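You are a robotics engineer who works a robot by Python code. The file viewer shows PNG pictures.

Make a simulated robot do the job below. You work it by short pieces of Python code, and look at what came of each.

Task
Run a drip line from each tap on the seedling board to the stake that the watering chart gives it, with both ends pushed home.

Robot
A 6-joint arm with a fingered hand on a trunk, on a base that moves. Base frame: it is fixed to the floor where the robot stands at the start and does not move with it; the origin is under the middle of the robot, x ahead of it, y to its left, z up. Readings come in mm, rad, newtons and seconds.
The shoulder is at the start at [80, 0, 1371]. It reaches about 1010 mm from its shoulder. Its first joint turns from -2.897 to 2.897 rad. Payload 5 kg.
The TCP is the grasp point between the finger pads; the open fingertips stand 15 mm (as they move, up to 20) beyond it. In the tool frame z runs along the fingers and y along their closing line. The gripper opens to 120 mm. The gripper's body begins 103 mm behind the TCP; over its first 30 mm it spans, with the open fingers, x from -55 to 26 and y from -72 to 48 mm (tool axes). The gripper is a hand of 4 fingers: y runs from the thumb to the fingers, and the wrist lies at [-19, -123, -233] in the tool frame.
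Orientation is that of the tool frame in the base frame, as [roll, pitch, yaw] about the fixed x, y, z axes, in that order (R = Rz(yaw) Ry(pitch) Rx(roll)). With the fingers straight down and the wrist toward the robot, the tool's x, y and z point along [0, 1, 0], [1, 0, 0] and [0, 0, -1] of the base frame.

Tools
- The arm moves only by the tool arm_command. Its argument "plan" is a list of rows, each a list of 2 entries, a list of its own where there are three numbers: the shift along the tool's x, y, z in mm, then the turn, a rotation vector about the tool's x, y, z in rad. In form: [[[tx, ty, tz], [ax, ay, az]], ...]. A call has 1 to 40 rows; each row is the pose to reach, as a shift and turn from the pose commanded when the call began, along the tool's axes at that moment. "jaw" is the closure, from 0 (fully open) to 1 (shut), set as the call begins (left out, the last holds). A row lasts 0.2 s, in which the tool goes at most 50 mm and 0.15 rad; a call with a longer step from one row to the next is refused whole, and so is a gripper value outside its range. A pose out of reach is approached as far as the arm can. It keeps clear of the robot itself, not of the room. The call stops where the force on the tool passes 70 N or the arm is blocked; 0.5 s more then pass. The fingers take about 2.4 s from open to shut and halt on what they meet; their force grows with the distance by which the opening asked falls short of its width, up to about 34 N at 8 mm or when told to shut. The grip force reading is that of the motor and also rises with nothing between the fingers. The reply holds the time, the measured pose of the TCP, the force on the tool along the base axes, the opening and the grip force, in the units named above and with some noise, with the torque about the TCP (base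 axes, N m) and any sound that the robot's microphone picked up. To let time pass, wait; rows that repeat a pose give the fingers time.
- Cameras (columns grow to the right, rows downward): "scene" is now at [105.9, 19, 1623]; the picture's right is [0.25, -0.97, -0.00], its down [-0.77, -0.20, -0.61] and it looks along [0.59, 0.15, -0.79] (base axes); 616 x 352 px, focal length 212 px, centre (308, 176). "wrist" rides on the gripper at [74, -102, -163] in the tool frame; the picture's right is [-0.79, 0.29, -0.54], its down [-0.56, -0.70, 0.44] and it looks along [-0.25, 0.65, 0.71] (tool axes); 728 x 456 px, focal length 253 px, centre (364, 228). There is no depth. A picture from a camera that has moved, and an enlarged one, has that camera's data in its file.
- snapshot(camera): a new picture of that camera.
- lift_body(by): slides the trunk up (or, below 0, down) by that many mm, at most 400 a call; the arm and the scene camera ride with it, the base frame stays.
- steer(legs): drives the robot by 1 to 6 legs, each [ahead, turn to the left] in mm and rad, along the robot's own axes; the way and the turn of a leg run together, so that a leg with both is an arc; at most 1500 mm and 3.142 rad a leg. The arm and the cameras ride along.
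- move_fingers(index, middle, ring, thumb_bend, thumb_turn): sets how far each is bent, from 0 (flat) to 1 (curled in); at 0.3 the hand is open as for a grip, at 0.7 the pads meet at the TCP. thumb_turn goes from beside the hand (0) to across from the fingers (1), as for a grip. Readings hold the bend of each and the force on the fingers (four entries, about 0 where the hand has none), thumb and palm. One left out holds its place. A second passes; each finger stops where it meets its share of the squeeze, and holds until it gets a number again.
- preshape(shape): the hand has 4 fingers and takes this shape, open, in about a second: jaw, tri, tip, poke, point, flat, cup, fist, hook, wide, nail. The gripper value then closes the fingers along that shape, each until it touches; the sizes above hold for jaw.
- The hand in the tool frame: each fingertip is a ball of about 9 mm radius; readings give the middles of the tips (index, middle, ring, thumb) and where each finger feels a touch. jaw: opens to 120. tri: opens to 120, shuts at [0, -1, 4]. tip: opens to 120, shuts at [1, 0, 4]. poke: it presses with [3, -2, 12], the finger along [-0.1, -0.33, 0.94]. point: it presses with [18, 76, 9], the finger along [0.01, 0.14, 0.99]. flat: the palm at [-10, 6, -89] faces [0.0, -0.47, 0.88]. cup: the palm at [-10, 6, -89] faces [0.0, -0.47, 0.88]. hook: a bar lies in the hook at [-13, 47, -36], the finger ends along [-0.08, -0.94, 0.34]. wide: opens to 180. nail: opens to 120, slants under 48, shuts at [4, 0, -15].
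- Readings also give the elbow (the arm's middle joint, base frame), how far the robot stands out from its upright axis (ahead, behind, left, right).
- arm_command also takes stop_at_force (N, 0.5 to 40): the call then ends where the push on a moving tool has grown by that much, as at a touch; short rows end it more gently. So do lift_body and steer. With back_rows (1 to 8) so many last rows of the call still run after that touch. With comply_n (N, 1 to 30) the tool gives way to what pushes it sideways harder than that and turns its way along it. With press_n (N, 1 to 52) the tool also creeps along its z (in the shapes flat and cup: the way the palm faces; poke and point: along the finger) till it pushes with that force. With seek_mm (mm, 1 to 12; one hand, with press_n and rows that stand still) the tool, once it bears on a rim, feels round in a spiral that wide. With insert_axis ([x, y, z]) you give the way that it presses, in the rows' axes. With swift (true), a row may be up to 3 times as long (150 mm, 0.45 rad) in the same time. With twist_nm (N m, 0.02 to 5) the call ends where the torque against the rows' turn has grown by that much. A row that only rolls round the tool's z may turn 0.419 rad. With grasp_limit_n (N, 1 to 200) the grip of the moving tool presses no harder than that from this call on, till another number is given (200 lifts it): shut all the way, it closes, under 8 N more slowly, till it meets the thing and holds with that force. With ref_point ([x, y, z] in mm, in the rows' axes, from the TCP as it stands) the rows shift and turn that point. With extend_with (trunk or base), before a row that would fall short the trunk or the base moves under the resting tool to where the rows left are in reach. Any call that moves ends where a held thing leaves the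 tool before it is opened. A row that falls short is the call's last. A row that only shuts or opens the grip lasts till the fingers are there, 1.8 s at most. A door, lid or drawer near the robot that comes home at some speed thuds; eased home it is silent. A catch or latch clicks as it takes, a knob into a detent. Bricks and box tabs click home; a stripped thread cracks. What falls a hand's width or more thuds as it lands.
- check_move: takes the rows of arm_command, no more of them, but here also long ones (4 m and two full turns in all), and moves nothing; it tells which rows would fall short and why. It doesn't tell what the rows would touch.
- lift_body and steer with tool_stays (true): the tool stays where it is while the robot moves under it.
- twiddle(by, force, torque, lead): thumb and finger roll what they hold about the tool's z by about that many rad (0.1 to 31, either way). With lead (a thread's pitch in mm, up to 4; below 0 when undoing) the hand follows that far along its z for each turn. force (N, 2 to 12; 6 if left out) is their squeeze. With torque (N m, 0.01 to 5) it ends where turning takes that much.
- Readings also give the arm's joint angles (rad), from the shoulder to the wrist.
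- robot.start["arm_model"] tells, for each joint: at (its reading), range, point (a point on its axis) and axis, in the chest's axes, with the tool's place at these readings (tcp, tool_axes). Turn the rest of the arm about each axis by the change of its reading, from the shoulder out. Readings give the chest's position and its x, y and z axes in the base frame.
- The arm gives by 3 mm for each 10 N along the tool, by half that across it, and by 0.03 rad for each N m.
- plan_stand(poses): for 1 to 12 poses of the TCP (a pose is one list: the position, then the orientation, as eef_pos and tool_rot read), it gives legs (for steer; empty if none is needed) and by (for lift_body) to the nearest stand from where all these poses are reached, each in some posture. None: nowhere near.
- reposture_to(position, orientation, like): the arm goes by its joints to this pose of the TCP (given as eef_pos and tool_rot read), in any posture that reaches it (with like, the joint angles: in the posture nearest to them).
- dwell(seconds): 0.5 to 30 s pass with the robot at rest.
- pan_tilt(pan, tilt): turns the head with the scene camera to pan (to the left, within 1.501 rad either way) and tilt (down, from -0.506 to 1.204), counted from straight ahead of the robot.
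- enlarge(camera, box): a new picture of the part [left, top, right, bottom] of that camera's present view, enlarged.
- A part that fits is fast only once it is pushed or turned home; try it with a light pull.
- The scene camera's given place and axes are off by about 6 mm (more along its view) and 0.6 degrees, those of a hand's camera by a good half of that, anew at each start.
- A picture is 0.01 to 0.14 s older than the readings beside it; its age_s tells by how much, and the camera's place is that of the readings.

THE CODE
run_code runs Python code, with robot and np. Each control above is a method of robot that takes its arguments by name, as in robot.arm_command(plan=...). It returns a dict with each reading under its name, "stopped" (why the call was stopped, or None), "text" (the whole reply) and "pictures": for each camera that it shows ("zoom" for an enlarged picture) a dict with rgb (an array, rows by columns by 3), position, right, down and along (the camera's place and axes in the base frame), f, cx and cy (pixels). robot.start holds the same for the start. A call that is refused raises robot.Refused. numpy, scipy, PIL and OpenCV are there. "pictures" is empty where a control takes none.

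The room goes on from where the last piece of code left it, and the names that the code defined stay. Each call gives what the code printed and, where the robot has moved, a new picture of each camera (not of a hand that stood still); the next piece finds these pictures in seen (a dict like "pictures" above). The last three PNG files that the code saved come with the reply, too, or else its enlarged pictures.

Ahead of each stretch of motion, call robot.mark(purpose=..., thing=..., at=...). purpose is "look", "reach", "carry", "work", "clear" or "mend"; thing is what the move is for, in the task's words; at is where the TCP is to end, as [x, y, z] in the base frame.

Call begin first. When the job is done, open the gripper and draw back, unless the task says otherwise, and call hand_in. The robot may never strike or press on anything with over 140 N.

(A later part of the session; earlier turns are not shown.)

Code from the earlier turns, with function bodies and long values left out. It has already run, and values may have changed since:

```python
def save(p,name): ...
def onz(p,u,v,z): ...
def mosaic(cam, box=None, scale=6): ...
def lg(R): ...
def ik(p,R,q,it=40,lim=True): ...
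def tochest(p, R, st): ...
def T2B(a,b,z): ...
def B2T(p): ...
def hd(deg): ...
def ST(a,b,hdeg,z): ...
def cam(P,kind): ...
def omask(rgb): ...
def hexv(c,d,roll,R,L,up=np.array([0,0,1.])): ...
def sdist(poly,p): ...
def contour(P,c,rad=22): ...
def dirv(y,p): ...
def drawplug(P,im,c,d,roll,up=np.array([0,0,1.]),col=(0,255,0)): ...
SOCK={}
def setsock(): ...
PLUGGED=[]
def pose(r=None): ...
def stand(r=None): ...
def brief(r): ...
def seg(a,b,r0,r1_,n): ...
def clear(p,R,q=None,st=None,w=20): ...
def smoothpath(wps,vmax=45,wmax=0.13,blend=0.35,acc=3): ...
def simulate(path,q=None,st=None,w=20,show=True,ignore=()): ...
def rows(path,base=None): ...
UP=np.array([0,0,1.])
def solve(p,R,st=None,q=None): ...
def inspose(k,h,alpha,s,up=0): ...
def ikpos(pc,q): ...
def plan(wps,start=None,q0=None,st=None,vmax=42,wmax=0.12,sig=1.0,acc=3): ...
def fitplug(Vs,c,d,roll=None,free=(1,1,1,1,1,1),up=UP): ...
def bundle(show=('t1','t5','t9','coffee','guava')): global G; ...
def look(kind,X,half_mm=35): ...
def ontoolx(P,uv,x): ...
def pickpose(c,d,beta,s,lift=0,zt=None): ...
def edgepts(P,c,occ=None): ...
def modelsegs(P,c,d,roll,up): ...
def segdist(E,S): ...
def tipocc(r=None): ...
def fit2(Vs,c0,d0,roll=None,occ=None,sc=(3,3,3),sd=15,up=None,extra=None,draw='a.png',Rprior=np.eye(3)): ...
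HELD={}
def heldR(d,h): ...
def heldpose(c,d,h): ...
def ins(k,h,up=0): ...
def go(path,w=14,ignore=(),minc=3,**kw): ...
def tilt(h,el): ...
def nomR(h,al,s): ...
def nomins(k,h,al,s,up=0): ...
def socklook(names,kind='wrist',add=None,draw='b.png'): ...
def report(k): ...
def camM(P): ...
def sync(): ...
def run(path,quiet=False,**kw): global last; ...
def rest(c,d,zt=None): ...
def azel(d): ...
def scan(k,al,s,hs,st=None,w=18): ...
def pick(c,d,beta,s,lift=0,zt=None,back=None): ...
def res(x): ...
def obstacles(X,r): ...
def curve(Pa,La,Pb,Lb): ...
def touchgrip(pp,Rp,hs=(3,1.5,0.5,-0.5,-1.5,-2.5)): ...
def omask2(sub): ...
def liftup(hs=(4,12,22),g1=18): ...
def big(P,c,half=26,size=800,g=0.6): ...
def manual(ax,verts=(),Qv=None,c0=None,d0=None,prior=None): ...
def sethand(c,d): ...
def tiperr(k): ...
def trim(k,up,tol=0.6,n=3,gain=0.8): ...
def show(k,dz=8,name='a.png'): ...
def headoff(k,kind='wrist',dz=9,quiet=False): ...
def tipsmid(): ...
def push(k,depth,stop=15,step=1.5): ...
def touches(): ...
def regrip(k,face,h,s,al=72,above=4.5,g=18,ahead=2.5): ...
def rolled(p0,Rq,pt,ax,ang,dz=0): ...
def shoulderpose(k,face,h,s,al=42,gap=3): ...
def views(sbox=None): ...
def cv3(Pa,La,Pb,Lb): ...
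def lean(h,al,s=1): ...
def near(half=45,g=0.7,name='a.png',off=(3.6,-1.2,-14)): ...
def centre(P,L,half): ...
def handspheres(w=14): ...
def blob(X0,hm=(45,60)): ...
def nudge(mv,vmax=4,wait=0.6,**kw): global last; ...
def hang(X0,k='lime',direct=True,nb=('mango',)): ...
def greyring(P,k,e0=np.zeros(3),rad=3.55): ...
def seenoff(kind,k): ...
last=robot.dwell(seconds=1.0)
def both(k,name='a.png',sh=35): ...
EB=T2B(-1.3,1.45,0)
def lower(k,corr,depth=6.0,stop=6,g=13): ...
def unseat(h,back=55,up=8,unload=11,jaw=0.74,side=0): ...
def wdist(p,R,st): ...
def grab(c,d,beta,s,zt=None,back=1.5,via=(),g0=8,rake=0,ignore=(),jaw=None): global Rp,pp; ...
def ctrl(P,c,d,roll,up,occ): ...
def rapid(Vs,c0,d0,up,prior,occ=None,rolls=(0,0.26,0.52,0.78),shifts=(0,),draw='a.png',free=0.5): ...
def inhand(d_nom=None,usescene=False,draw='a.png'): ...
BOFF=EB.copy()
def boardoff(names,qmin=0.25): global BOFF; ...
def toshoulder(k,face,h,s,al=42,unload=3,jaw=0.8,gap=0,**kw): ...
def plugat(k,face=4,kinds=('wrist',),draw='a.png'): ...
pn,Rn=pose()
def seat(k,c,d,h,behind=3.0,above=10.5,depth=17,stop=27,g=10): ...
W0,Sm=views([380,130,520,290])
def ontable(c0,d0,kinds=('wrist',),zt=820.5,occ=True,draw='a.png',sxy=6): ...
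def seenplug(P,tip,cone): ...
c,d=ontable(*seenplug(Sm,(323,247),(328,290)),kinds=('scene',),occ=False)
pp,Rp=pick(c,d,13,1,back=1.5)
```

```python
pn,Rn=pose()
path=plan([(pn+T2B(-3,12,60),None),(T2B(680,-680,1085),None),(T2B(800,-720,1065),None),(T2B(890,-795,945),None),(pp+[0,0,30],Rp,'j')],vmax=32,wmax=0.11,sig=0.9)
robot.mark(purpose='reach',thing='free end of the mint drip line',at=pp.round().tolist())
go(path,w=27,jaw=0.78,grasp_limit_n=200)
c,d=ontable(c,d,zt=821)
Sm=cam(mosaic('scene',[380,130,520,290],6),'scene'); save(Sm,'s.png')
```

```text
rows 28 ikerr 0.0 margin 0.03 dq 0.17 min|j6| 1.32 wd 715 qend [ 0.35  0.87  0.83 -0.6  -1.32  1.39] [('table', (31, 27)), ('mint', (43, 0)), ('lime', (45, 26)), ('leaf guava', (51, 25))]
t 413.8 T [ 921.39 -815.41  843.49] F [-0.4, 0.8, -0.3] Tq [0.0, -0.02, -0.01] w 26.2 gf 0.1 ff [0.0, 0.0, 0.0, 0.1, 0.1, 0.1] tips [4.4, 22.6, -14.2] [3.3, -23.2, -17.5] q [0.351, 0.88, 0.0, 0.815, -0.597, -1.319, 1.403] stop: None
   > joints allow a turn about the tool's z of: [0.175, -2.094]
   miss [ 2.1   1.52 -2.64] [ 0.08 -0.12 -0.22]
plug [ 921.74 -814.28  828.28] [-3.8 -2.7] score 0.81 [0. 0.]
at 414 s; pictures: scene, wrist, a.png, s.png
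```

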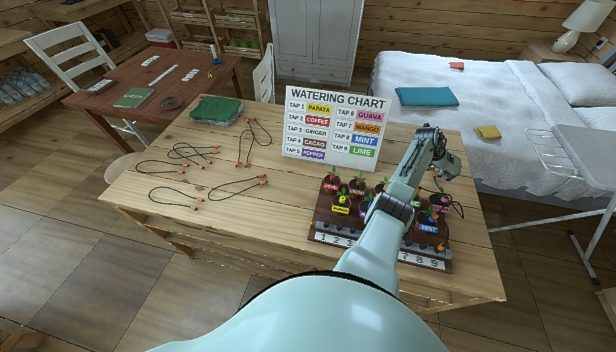

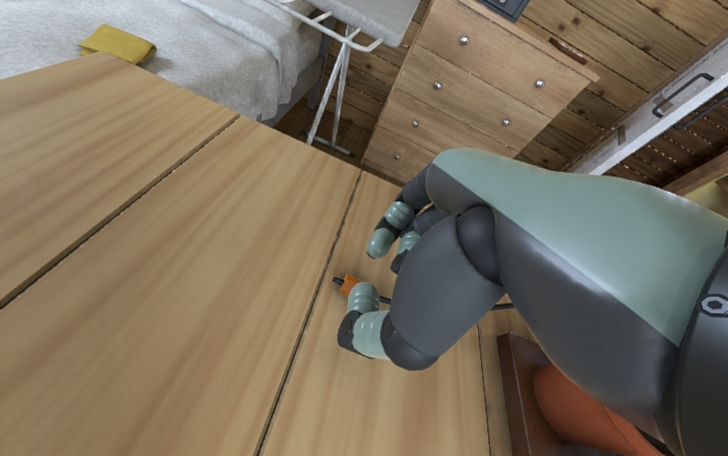

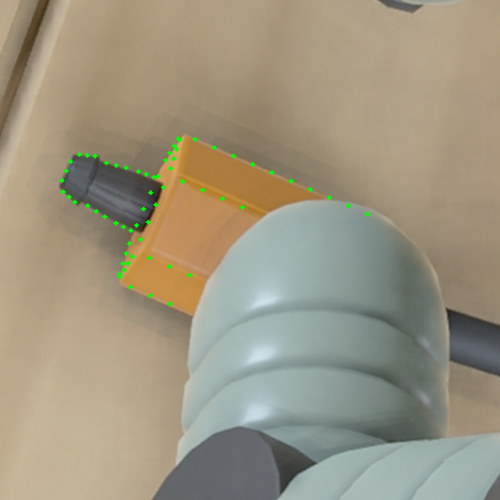

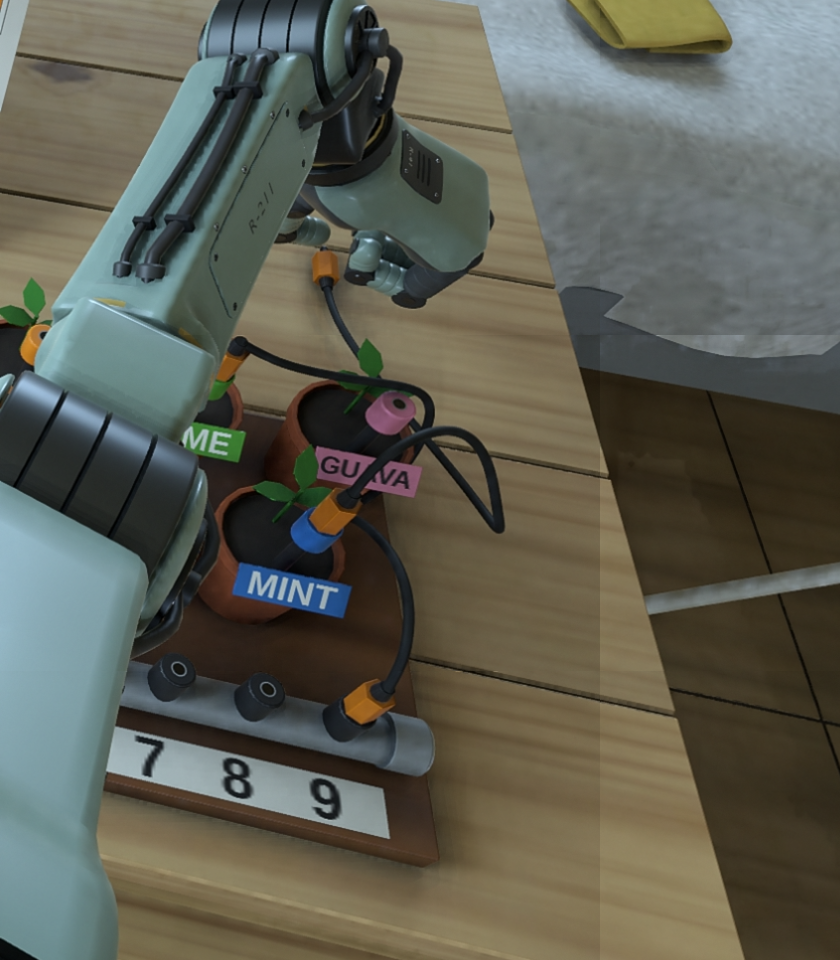

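```python
ok=grab(c,d,13,1,zt=820.5)
if ok:
    liftup(g1=16);inhand(Rp.T@(d*[1,1,0]))
else: near()
```

```text
rows 4 ikerr 0.0 margin 0.68 dq 0.04 min|j6| 1.26 wd 727 qend [ 0.35  0.89  0.71 -0.62 -1.26  1.48] [('lime', (35, 3)), ('mango', (55, 3)), ('leaf guava', (56, 1)), ('leaf lime', (57, 3))]
down: pinch [ 921.29 -813.63  830.24] off [ 1.09  0.48 -2.46] F [-1.5, 0.0, 2.5] [0.0, 0.0, 0.0, 0.1, 2.2, 0.0] ['mean force: [0.25, 0.08, 0.68]', 'touch: [-, -, -, [-2.9, -25.9, -7.6]]']
gap 30.0 [3.9, 0.0, 0.1, 0.0, 4.5, 0.0] ['touch: [[3.7, 4.0, -12.6], -, -, [2.5, -12.4, -11.5]]']
t 419.2 T [ 920.17 -815.35  835.12] F [0.3, -0.8, 0.3] Tq [0.0, 0.03, 0.0] w 6.2 gf 7.3 ff [5.5, 0.0, 0.1, 0.0, 5.6, 0.0] tips [5.0, 11.4, -14.0] [4.0, -15.9, -16.4] q [0.344, 0.887, 0.0, 0.768, -0.618, -1.306, 1.457] stop: None
   > touch: [[2.0, 4.3, -8.5], -, -, [3.1, -8.7, -10.1]]
   > joints allow a turn about the tool's z of: [0.175, -2.094]
   miss [ 0.01  0.26 -0.18] [-0.02 -0.09  0.03]
held c [ 3.14 -1.86 -9.23] rel. tips [-1.36  0.39  5.97] alpha 78.9 yaw 0.3 roll 5 score 0.78 off [0. 0.] tip [22.74 -1.76 -5.39]
at 420 s; pictures: scene, wrist, a.png
```

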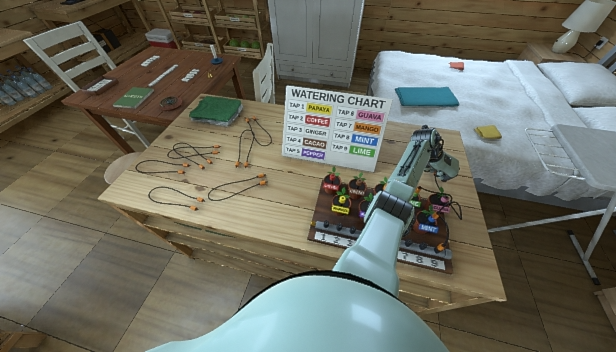

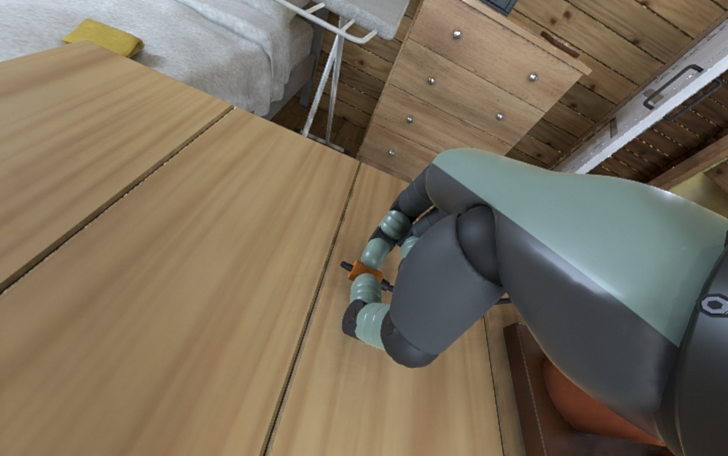

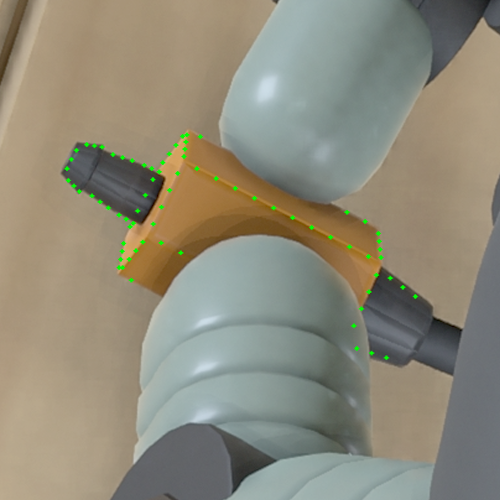

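```python
import inspect
print(HELD)
print(PLUGGED)
print(B2T(pose()[0]),pose()[1])
W0,Sm=views([150,60,616,352])
```

```text
{'c': array([ 3.14, -1.86, -9.23]), 'd': array([0.98, 0.  , 0.19]), 'roll': np.float64(1.1317283407960435), 'Vs': [{'position': array([1156.46, -321.1 , 1002.51]), 'right': array([-0.79, -0.5 ,  0.36]), 'down': array([-0.6 ,  0.55, -0.58]), 'along': array([ 0.09, -0.67, -0.73]), 'f': 1518.3, 'cx': 349.0, 'cy': -48.0, 'age_s': 0.029, 'rgb': array([[[148, 124,  91],
        [148, 125,  92],
        [148, 124,  91],
        ...,
        [ 69,  74,  79],
        [ 67,  73,  79],
        [ 66,  73,  78]],

       [[149, 126,  92],
        [147, 125,  91],
        [149, 126,  92],
        ...,
        [ 68,  73,  79],
        [ 69,  74,  80],
        [ 67,  74,  79]],

       [[146, 124,  90],
        [147, 124,  90],
        [148, 125,  91],
        ...,
        [ 68,  73,  79],
        [ 69,  75,  81],
        [ 68,  74,  80]],

       ...,

       [[152, 129,  94],
        [154, 131,  96],
        [154, 131,  96],
        ...,
        [ 72,  78,  84],
        [ 72,  79,  85],
        [ 71,  78,  85]],

       [[154, 130,  94],
        [154, 131,  95],
        [155, 132,  96],
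        ...,
        [ 72,  78,  84],
        [ 73,  79,  85],
        [ 70,  78,  84]],

       [[155, 131,  95],
        [153, 131,  94],
        [156, 133,  97],
        ...,
        [ 71,  78,  84],
        [ 72,  79,  85],
        [ 71,  79,  85]]], shape=(456, 728, 3), dtype=uint8)}]}
['t9', 'lime', 'mint']
[ 920.17 -815.35  835.12] [[ 0.94  0.26  0.23]
 [ 0.26 -0.97  0.03]
 [ 0.23  0.03 -0.97]]
at 420 s; pictures: w.png
```

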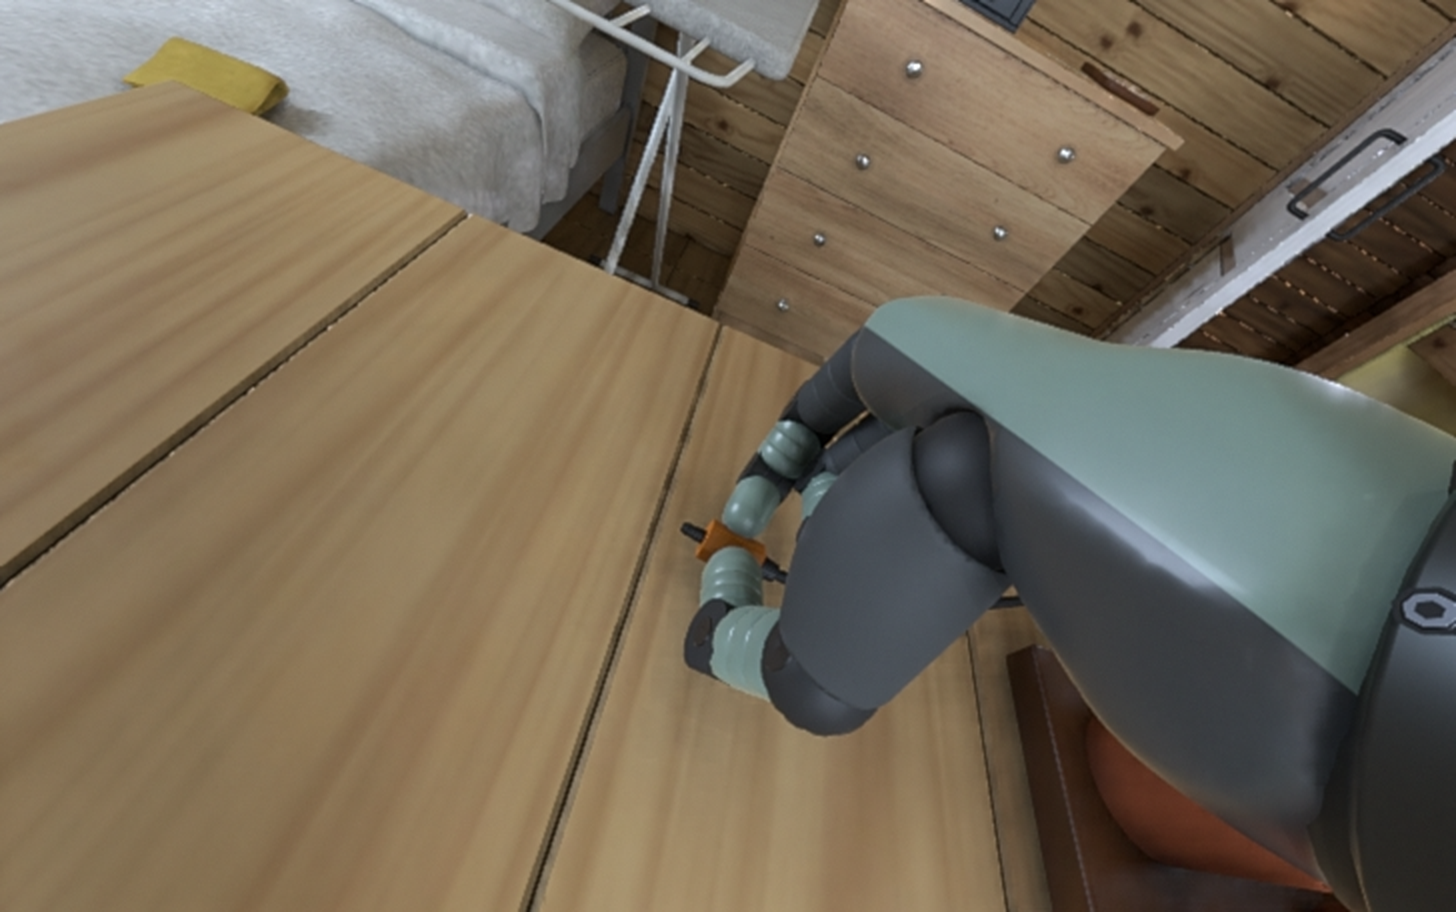

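```python
from PIL import Image
Image.fromarray(Sm['rgb']).save('s2.png')
```

```text
at 420 s; pictures: none, as the robot has not moved
```

```python
print(Sm['rgb'].shape)
Image.fromarray(Sm['rgb']).resize((1398,876),Image.LANCZOS).save('a.png')
```

```text
(1752, 2796, 3)
at 420 s; pictures: a.png
```

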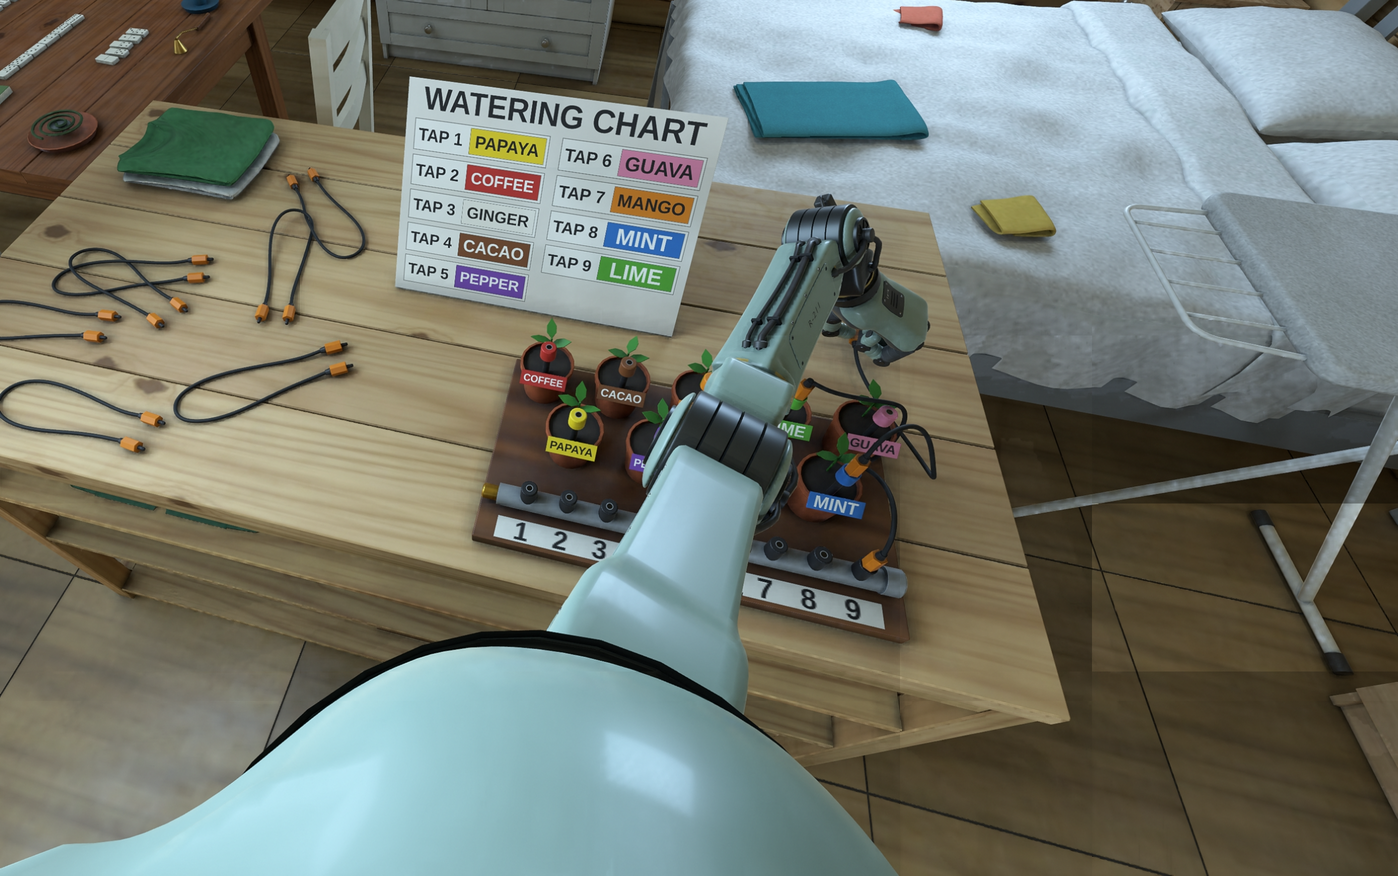

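```python
Z=cam(mosaic('scene',[395,125,485,285],6),'scene');Image.fromarray(Z['rgb']).save('a.png');print(Z['rgb'].shape)
scan('t8',79,1,[-45,-35,-30,-25,-20,-10])
print(np.round(azel(pose()[1]@HELD['d'])),np.round(azel(pose()[1][:,1])))
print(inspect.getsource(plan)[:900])
```

```text
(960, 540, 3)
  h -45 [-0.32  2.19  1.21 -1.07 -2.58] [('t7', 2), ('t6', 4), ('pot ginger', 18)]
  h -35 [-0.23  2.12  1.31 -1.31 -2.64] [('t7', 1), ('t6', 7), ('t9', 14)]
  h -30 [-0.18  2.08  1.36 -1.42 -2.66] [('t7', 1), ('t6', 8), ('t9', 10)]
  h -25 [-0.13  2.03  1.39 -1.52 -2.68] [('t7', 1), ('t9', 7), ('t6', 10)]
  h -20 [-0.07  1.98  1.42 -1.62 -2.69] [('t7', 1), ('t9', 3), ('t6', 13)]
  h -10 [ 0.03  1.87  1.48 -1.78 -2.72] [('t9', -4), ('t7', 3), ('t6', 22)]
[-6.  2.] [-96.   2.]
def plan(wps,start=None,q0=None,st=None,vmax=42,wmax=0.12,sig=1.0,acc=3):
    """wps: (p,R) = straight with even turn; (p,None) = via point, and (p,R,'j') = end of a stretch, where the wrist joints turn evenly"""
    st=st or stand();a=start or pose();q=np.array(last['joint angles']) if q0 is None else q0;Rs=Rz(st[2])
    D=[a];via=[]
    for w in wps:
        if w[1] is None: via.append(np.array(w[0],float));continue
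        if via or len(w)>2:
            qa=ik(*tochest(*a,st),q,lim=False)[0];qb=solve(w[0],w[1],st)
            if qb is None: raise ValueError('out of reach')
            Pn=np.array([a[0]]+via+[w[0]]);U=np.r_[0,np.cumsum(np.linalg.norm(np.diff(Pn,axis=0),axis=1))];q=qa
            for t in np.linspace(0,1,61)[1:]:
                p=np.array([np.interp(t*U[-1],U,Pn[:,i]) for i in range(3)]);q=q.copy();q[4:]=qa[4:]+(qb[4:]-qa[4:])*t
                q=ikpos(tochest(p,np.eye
at 420 s; pictures: a.png
```

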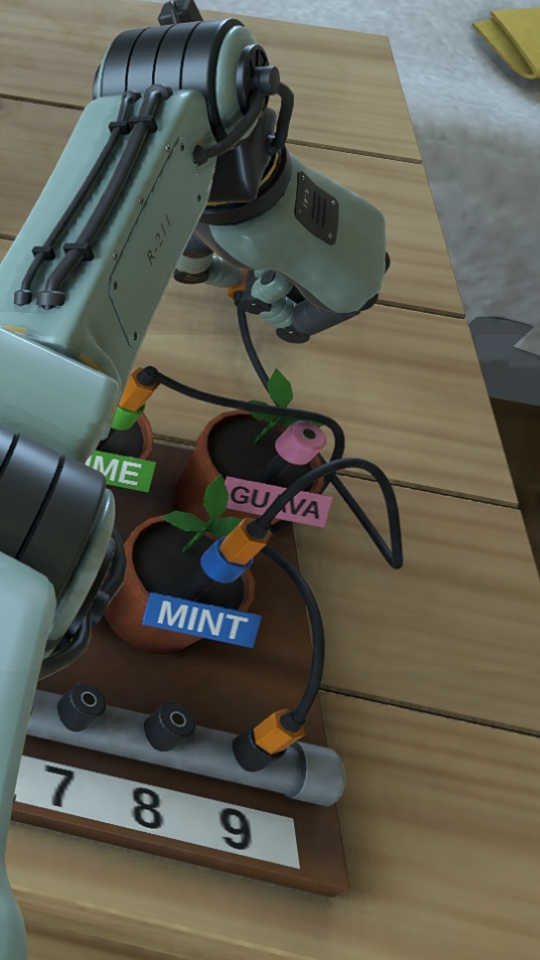

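```python
BOFF=EB.copy();H=-32
pi_,Ri=ins('t8',H,16)
print(B2T(pi_),solve(pi_,Ri))
pn,Rn=pose()
path=plan([(T2B(912,-838,885),None),(T2B(850,-890,1010),None),(T2B(720,-885,1095),None),(T2B(600,-800,1090),None),(pi_+[0,0,75]-hd(H)*15,Ri,'j'),(pi_,Ri)],vmax=40,wmax=0.145,sig=0.8)
q,e,mm,wo=simulate(path)
qq=np.array(last['joint angles'])
for p,R in path[::2]:
    qq=ik(*tochest(p,R,stand()),qq)[0]
    print(np.round(B2T(p)),'z',np.round(azel(R[:,2])),'y',np.round(azel(R[:,1])),'barb',np.round(azel(R@HELD['d'])),qq[[4,5,6]])
```

```text
[ 578.67 -731.68  910.58] [ 1.21 -0.19  0.    2.14  1.33 -1.4  -2.61]
rows 25 ikerr 0.0 margin 0.13 dq 0.24 min|j6| 1.31 wd 711 qend [ 1.21 -0.19  2.14  1.33 -1.4  -2.61] [('t9', (14, 24)), ('t7', (17, 24)), ('t6', (19, 24)), ('t8', (20, 24))]
[ 918. -821.  847.] z [ -9. -76.] y [-93.   2.] barb [-4.  3.] [-0.58 -1.31  1.37]
[ 902. -845.  902.] z [  2. -74.] y [-80.   2.] barb [10.  5.] [-0.4  -1.33  1.  ]
[ 875. -869.  959.] z [  2. -73.] y [-64.   7.] barb [26.  4.] [-0.19 -1.34  0.59]
[ 847. -886. 1007.] z [-11. -73.] y [-49.  14.] barb [41. -0.] [-0.01 -1.36  0.24]
[ 806. -888. 1038.] z [-28. -69.] y [-34.  21.] barb [53. -8.] [ 0.15 -1.38 -0.08]
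[ 764. -887. 1066.] z [-40. -62.] y [-18.  27.] barb [ 62. -19.] [ 0.3  -1.39 -0.38]
[ 724. -882. 1089.] z [-46. -52.] y [-2. 29.] barb [ 69. -31.] [ 0.45 -1.4  -0.67]
[ 683. -859. 1093.] z [-49. -43.] y [14. 26.] barb [ 75. -45.] [ 0.6  -1.42 -0.96]
[ 642. -829. 1092.] z [-49. -33.] y [28. 19.] barb [ 81. -59.] [ 0.75 -1.43 -1.27]
[ 602. -796. 1079.] z [-46. -23.] y [39. 10.] barb [ 89. -74.] [ 0.93 -1.44 -1.62]
[ 579. -752. 1024.] z [-38. -16.] y [52.  2.] barb [112. -84.] [ 1.17 -1.46 -2.08]
[ 573. -729.  950.] z [-32. -11.] y [58. -0.] barb [129. -87.] [ 1.31 -1.44 -2.48]
[ 579. -732.  911.] z [-32. -11.] y [58. -0.] barb [-35. -87.] [ 1.33 -1.4  -2.61]
at 420 s; pictures: none, as the robot has not moved
```

```python
robot.mark(purpose='carry',thing='drip line end to tap 8',at=pi_.round().tolist())
go(path)
inhand()
W0,Sm=views([395,125,505,285])
```

```text
rows 25 ikerr 0.0 margin 0.13 dq 0.24 min|j6| 1.31 wd 711 qend [ 1.21 -0.19  2.14  1.33 -1.4  -2.61] [('t9', (14, 24)), ('t7', (17, 24)), ('t6', (19, 24)), ('t8', (19, 24))]
t 425.2 T [ 578.73 -736.38  910.49] F [-0.3, 0.7, 0.3] Tq [0.01, 0.0, -0.03] w 5.5 gf 7.7 ff [7.7, 0.0, 0.0, 0.0, 7.3, 0.1] tips [4.8, 9.8, -13.9] [3.9, -16.4, -15.7] q [1.21, -0.185, 0.0, 2.142, 1.323, -1.4, -2.599] stop: None
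   > touch: [[3.9, 3.9, -9.7], -, -, [3.2, -8.0, -9.9]]
   > joints allow a turn about the tool's z of: [1.396, -1.047]
   miss [ 0.06 -4.69 -0.09] [0.01 0.47 0.17]
held c [ 4.05 -2.57 -9.98] rel. tips [-0.3   0.73  4.82] alpha 75.6 yaw 5.1 roll 5 score 0.73 off [0. 0.] tip [23.32 -0.81 -5.02]
at 425 s; pictures: scene, wrist, a.png, w.png, s.png
```

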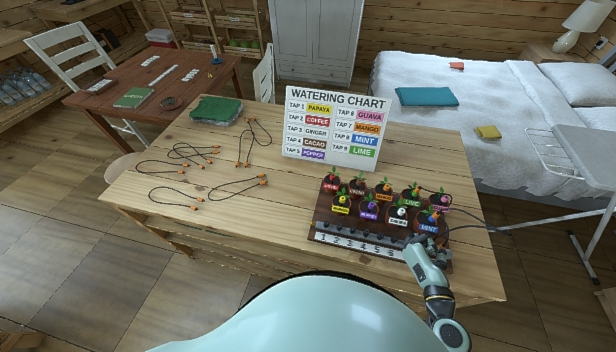

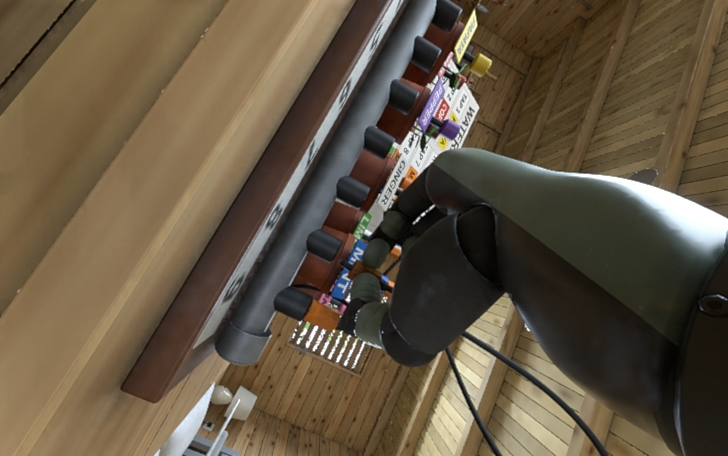

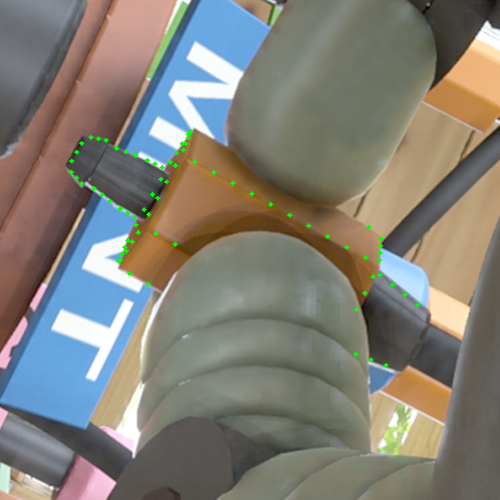

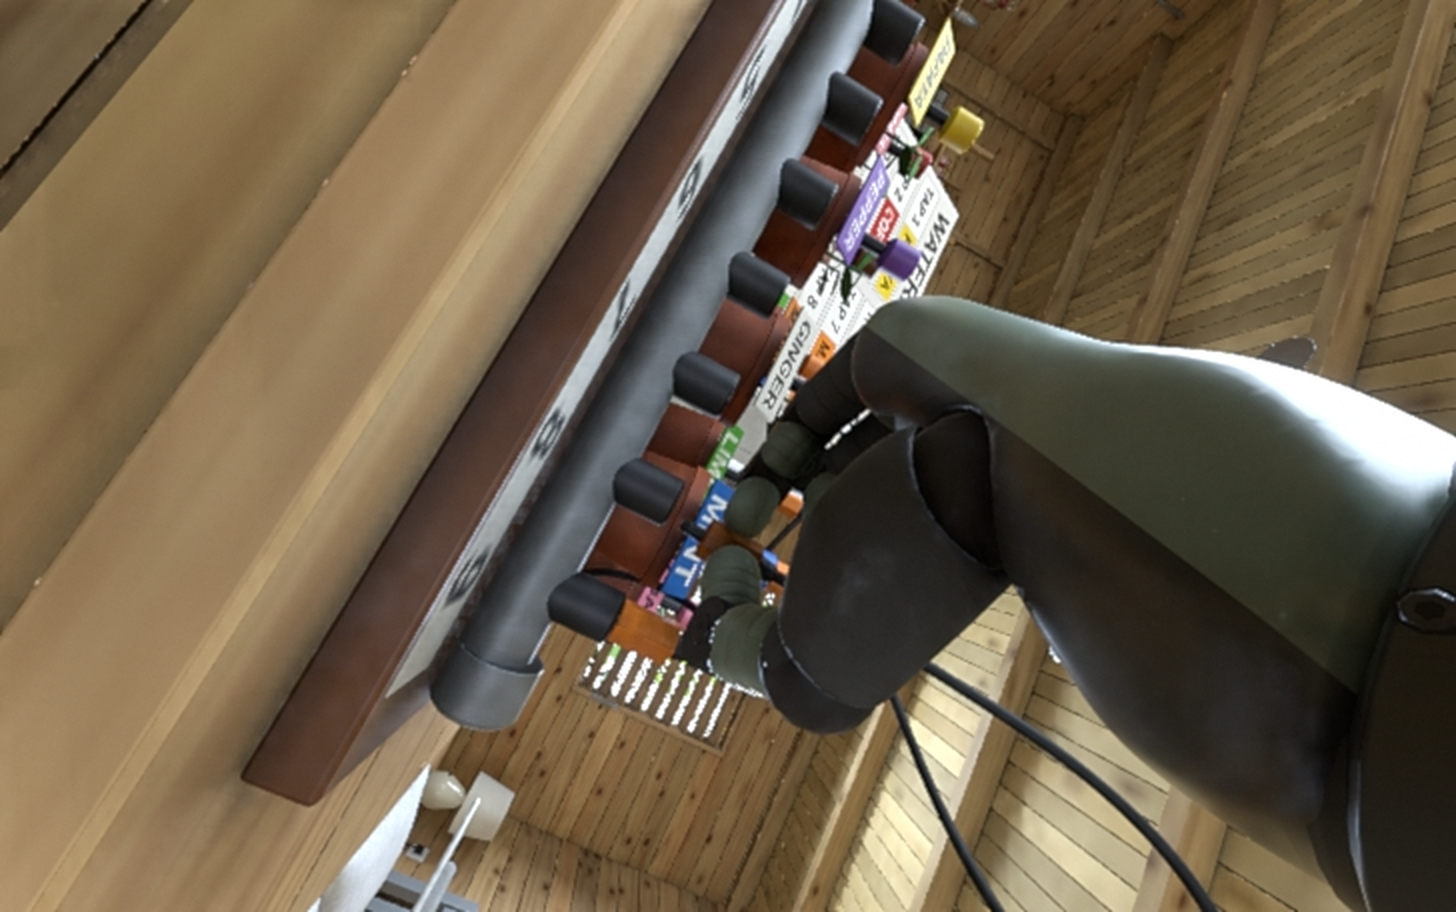

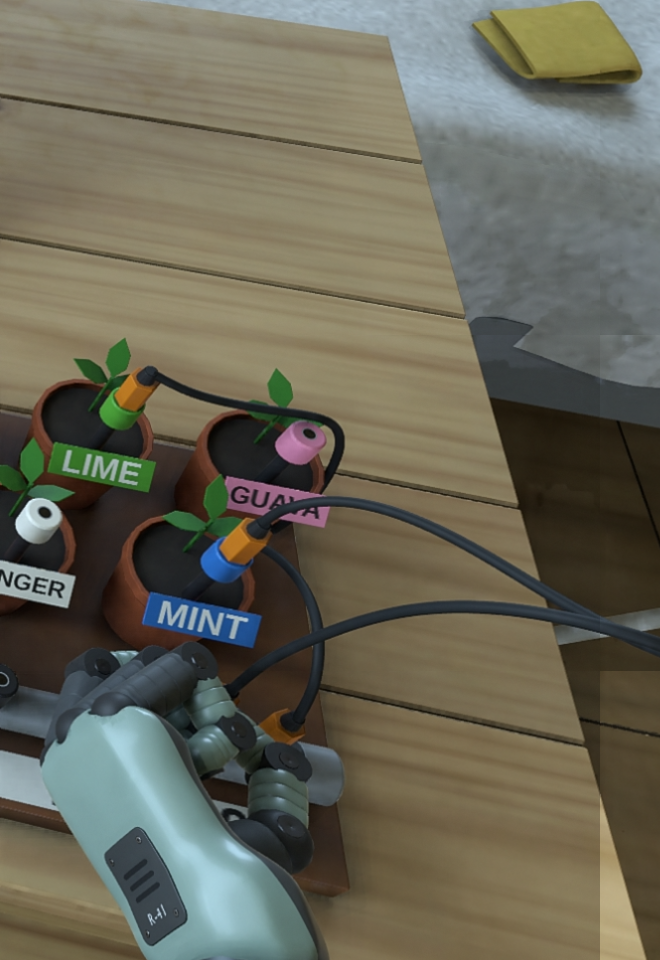

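```python
print(last['text'])
boardoff(['t8','t7','t6','t5'])
print('tiperr',B2T(tiperr('t8')),np.round(azel(pose()[1]@HELD['d']),1))
p2,R2=ins('t8',H,6);p2=p2+BOFF;print(B2T(p2),solve(p2,R2),np.degrees(lg(R2@pose()[1].T)))
print(sorted(clear(p2,R2,solve(p2,R2),stand(),18).items(),key=lambda t:t[1])[:4])
print(robot.check_move(plan=rows([(p2,R2)]))['text'])
both('t8')
```

```text
time_s: 425.2
eef_pos: [803.0, -478.2, 910.2]
tool_rot: [-3.127, 1.372, 2.966]
ft_force: [-0.3, 0.7, 0.3]
torque: [0.01, 0.0, -0.03]
grip_width: 5.5
gripper_force: 7.7
shape: nail
bend: [0.75, 1.0, 1.0, 0.48, 1.0]
finger forces: [7.7, 0.0, 0.0, 0.0, 7.3, 0.1]
fingertips: [[4.8, 9.8, -13.9], [-11.2, -2.2, -70.5], [-33.1, -4.8, -79.1], [3.9, -16.4, -15.7]]
touch: [[3.9, 3.9, -9.7], -, -, [3.2, -8.0, -9.9]]
joint angles: [1.21, -0.185, 0.0, 2.142, 1.323, -1.4, -2.599]
elbow: [341.3, -311.0, 881.3]
joints allow a turn about the tool's z of: [1.396, -1.047]
trunk travel left (down, up): [-571.0, 269.0]
robot x, y, heading: [291.5, -361.2, 0.36]
stands out: [451.0, 296.0, 338.0, 338.0]
chest position: [292.4, -362.8, 1292.4]
chest axes: [[0.9367, 0.3501, 0.0], [-0.3501, 0.9367, 0.0], [0.0001, 0.0, 1.0]]
head pan, tilt: [0.248, 0.916]
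  board offset [-0.26  1.38  0.  ] [('t8', np.float64(1.4), np.float64(0.01), np.float64(0.49), 91), ('t7', np.float64(1.4), np.float64(-0.0), np.float64(0.66), 105), ('t6', np.float64(1.3), np.float64(-0.05), np.float64(0.63), 117), ('t5', np.float64(1.05), np.float64(-0.21), np.float64(0.26), 127)]
tiperr [ 0.86 -5.35  6.36] [ 27.  -83.8]
[ 579.77 -729.91  900.49] [ 1.18 -0.18  0.    2.17  1.23 -1.44 -2.58] [-4.13  3.66  0.94]
[('t7', np.float64(5.692503048892551)), ('t6', np.float64(8.470471151854547)), ('t8', np.float64(9.663299413003687)), ('t9', np.float64(12.985125420263497))]
every row is in reach
fingertips at the last pose, as now bent (base frame): [[788.0, -459.0, 898.0], [737.0, -460.0, 929.0], [734.0, -460.0, 952.0], [782.0, -484.0, 902.0]]
at 425 s; pictures: scene, wrist, a.png
```

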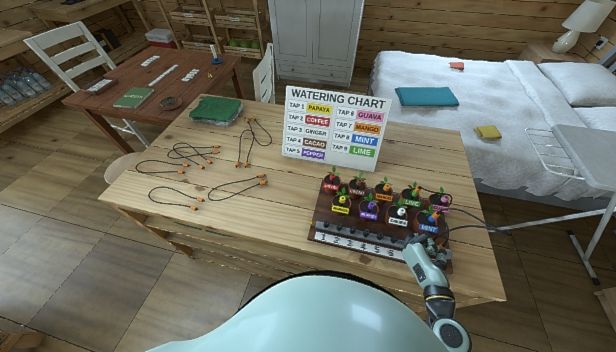

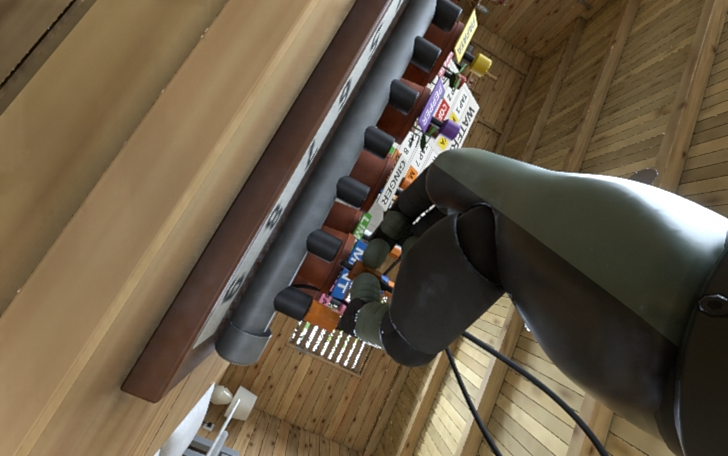

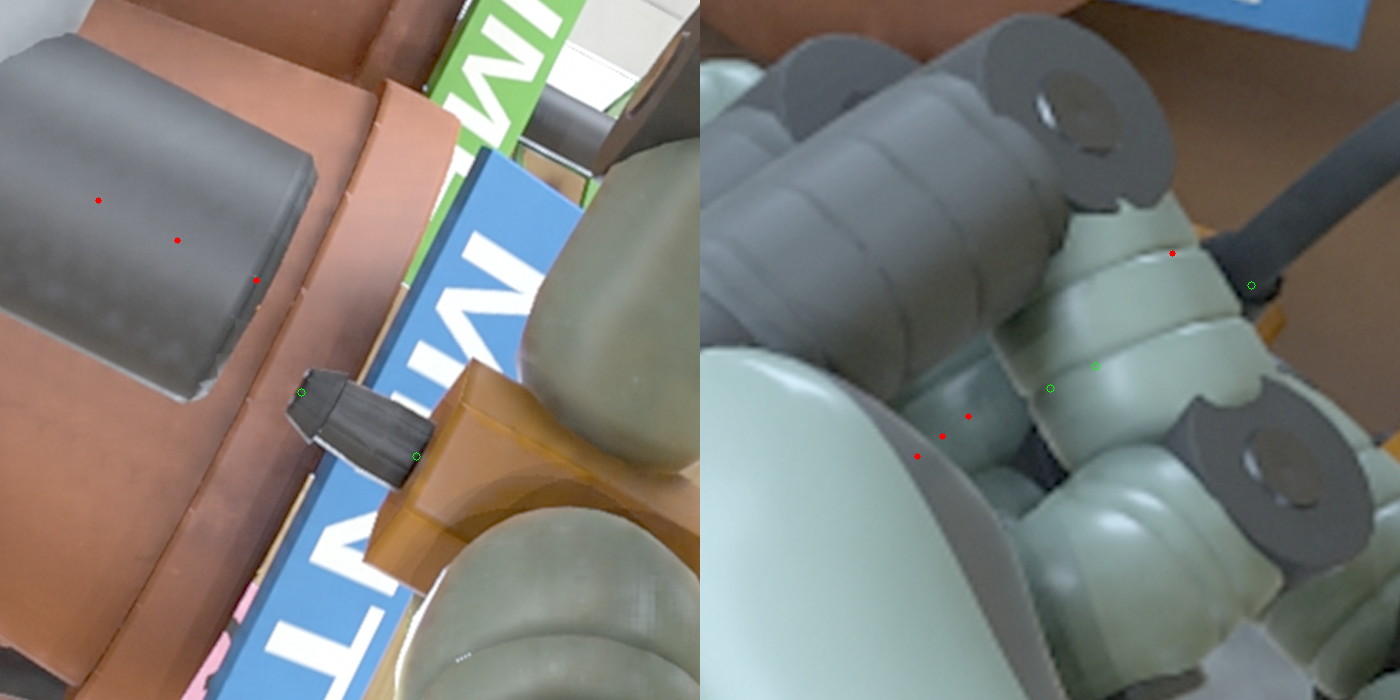

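```python
p2,R2=ins('t8',H,13);p2=p2+BOFF
path=plan([(p2,R2)],vmax=4,wmax=0.04,sig=0.3)
go(path+[path[-1]],minc=2)
inhand();boardoff(['t8','t7','t6','t5'])
print('tiperr',B2T(tiperr('t8')),np.round(azel(pose()[1]@HELD['d']),1));both('t8')
```

```text
rows 6 ikerr 0.0 margin 0.38 dq 0.03 min|j6| 1.41 wd 431 qend [ 1.18 -0.17  2.18  1.22 -1.45 -2.56] [('t9', (12, 1)), ('t7', (13, 5)), ('t6', (14, 4)), ('t8', (16, 3))]
t 426.8 T [ 580.47 -729.09  907.18] F [-0.3, 0.0, -0.4] Tq [0.01, -0.04, -0.01] w 5.5 gf 6.9 ff [7.8, 0.0, 0.1, 0.0, 7.1, 0.1] tips [4.8, 9.8, -13.9] [3.9, -16.4, -15.7] q [1.178, -0.178, 0.0, 2.19, 1.222, -1.435, -2.562] stop: None
   > touch: [[3.7, 3.9, -9.4], -, -, [2.9, -8.9, -10.4]]
   > joints allow a turn about the tool's z of: [1.396, -1.047]
   miss [ 0.69  0.82 -0.31] [ 0.09 -0.12 -0.15]
held c [ 3.97 -2.49 -9.66] rel. tips [-0.38  0.81  5.14] alpha 78.3 yaw 3.5 roll 4 score 0.82 off [0. 0.] tip [23.49 -1.27 -5.62]
  board offset [0.29 1.97 0.  ] [('t8', np.float64(2.0), np.float64(0.03), np.float64(0.51), 90), ('t7', np.float64(1.85), np.float64(0.0), np.float64(0.69), 104), ('t6', np.float64(1.5), np.float64(-0.15), np.float64(0.77), 116), ('t5', np.float64(1.15), np.float64(-0.28), np.float64(0.26), 126)]
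tiperr [-0.57  0.19  3.71] [178.6 -85.9]
at 429 s; pictures: scene, wrist, a.png
```

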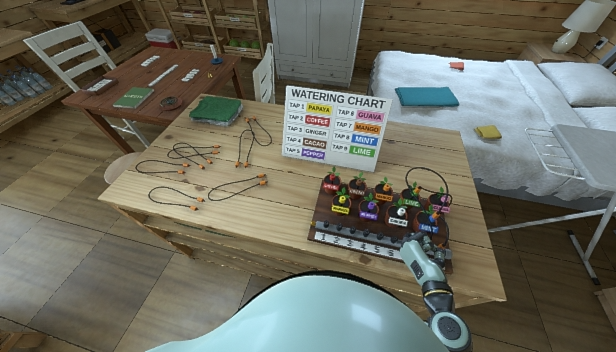

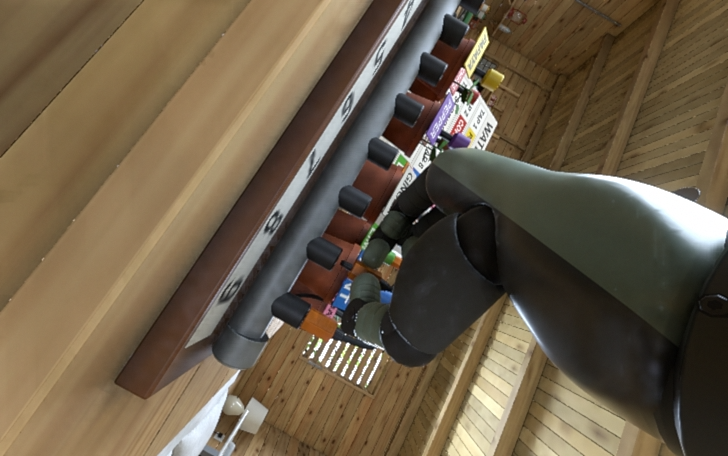

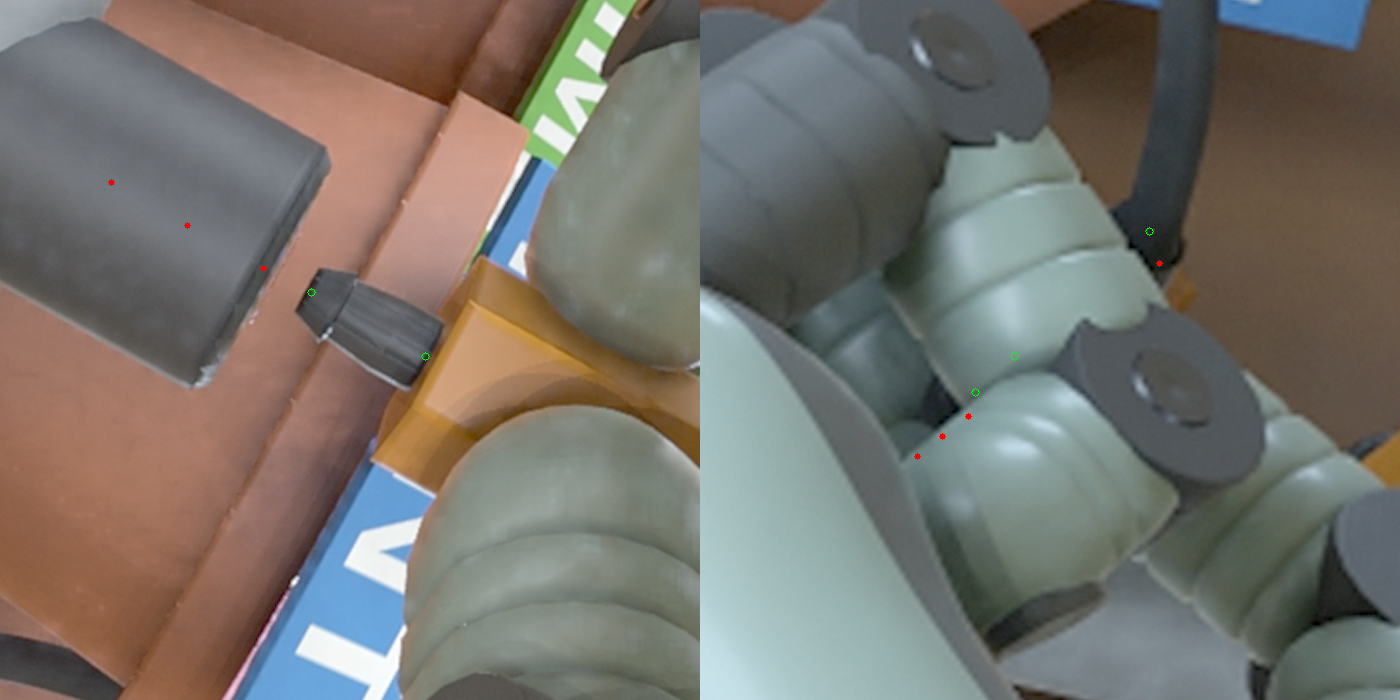

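```python
e=tiperr('t8')
robot.mark(purpose='work',thing='drip line end into tap 8',at=(pose()[0]-[0,0,14]).round().tolist())
lower('t8',-e*[1,1,0],depth=11,stop=10,g=15)
inhand();boardoff(['t8','t7','t6','t5']);print(B2T(tiperr('t8')));both('t8')
Z=cam(mosaic('scene',[385,150,475,280],6),'scene');Image.fromarray(Z['rgb']).save('s.png')
```

```text
t 431.4 T [ 578.75 -729.47  898.2 ] F [0.6, -0.7, 1.5] Tq [-0.04, 0.04, -0.01] w 5.5 gf 14.8 ff [14.2, 0.0, 0.0, 0.0, 15.4, 0.1] tips [4.8, 9.8, -13.9] [2.8, -16.6, -16.5] q [1.178, -0.187, 0.0, 2.169, 1.225, -1.424, -2.59] stop: stopped in row 12: the force on the tool changed by as much as was asked; the commanded pose now lies on the row's line, as far along as the tool got
   > mean force: [0.04, 0.31, 9.62]
   > touch: [[1.7, 3.7, -8.8], -, -, [1.8, -9.3, -10.4]]
   > joints allow a turn about the tool's z of: [1.396, -1.047]
   > stopped in row 12: the force on the tool changed by as much as was asked; the commanded pose now lies on the row's line, as far along as the tool got
   miss [-2.29 -0.19  5.73] [-0.07  0.06 -0.09]
tip [-2.31 -0.19 -5.25]
held c [  2.54  -3.16 -11.12] rel. tips [-1.26  0.24  4.08] alpha 78.2 yaw 0.6 roll 3 score 0.55 off [0. 0.] tip [22.1  -2.96 -7.04]
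  board offset [-0.77  1.3   0.  ] [('t8', np.float64(1.3), np.float64(-0.01), np.float64(0.59), 90), ('t7', np.float64(1.85), np.float64(0.4), np.float64(0.38), 104), ('t6', np.float64(1.4), np.float64(-0.11), np.float64(0.8), 116), ('t5', np.float64(1.3), np.float64(-0.21), np.float64(0.25), 126)]
[-2.93 -0.31 -3.41]
at 431 s; pictures: scene, wrist, a.png, s.png
```

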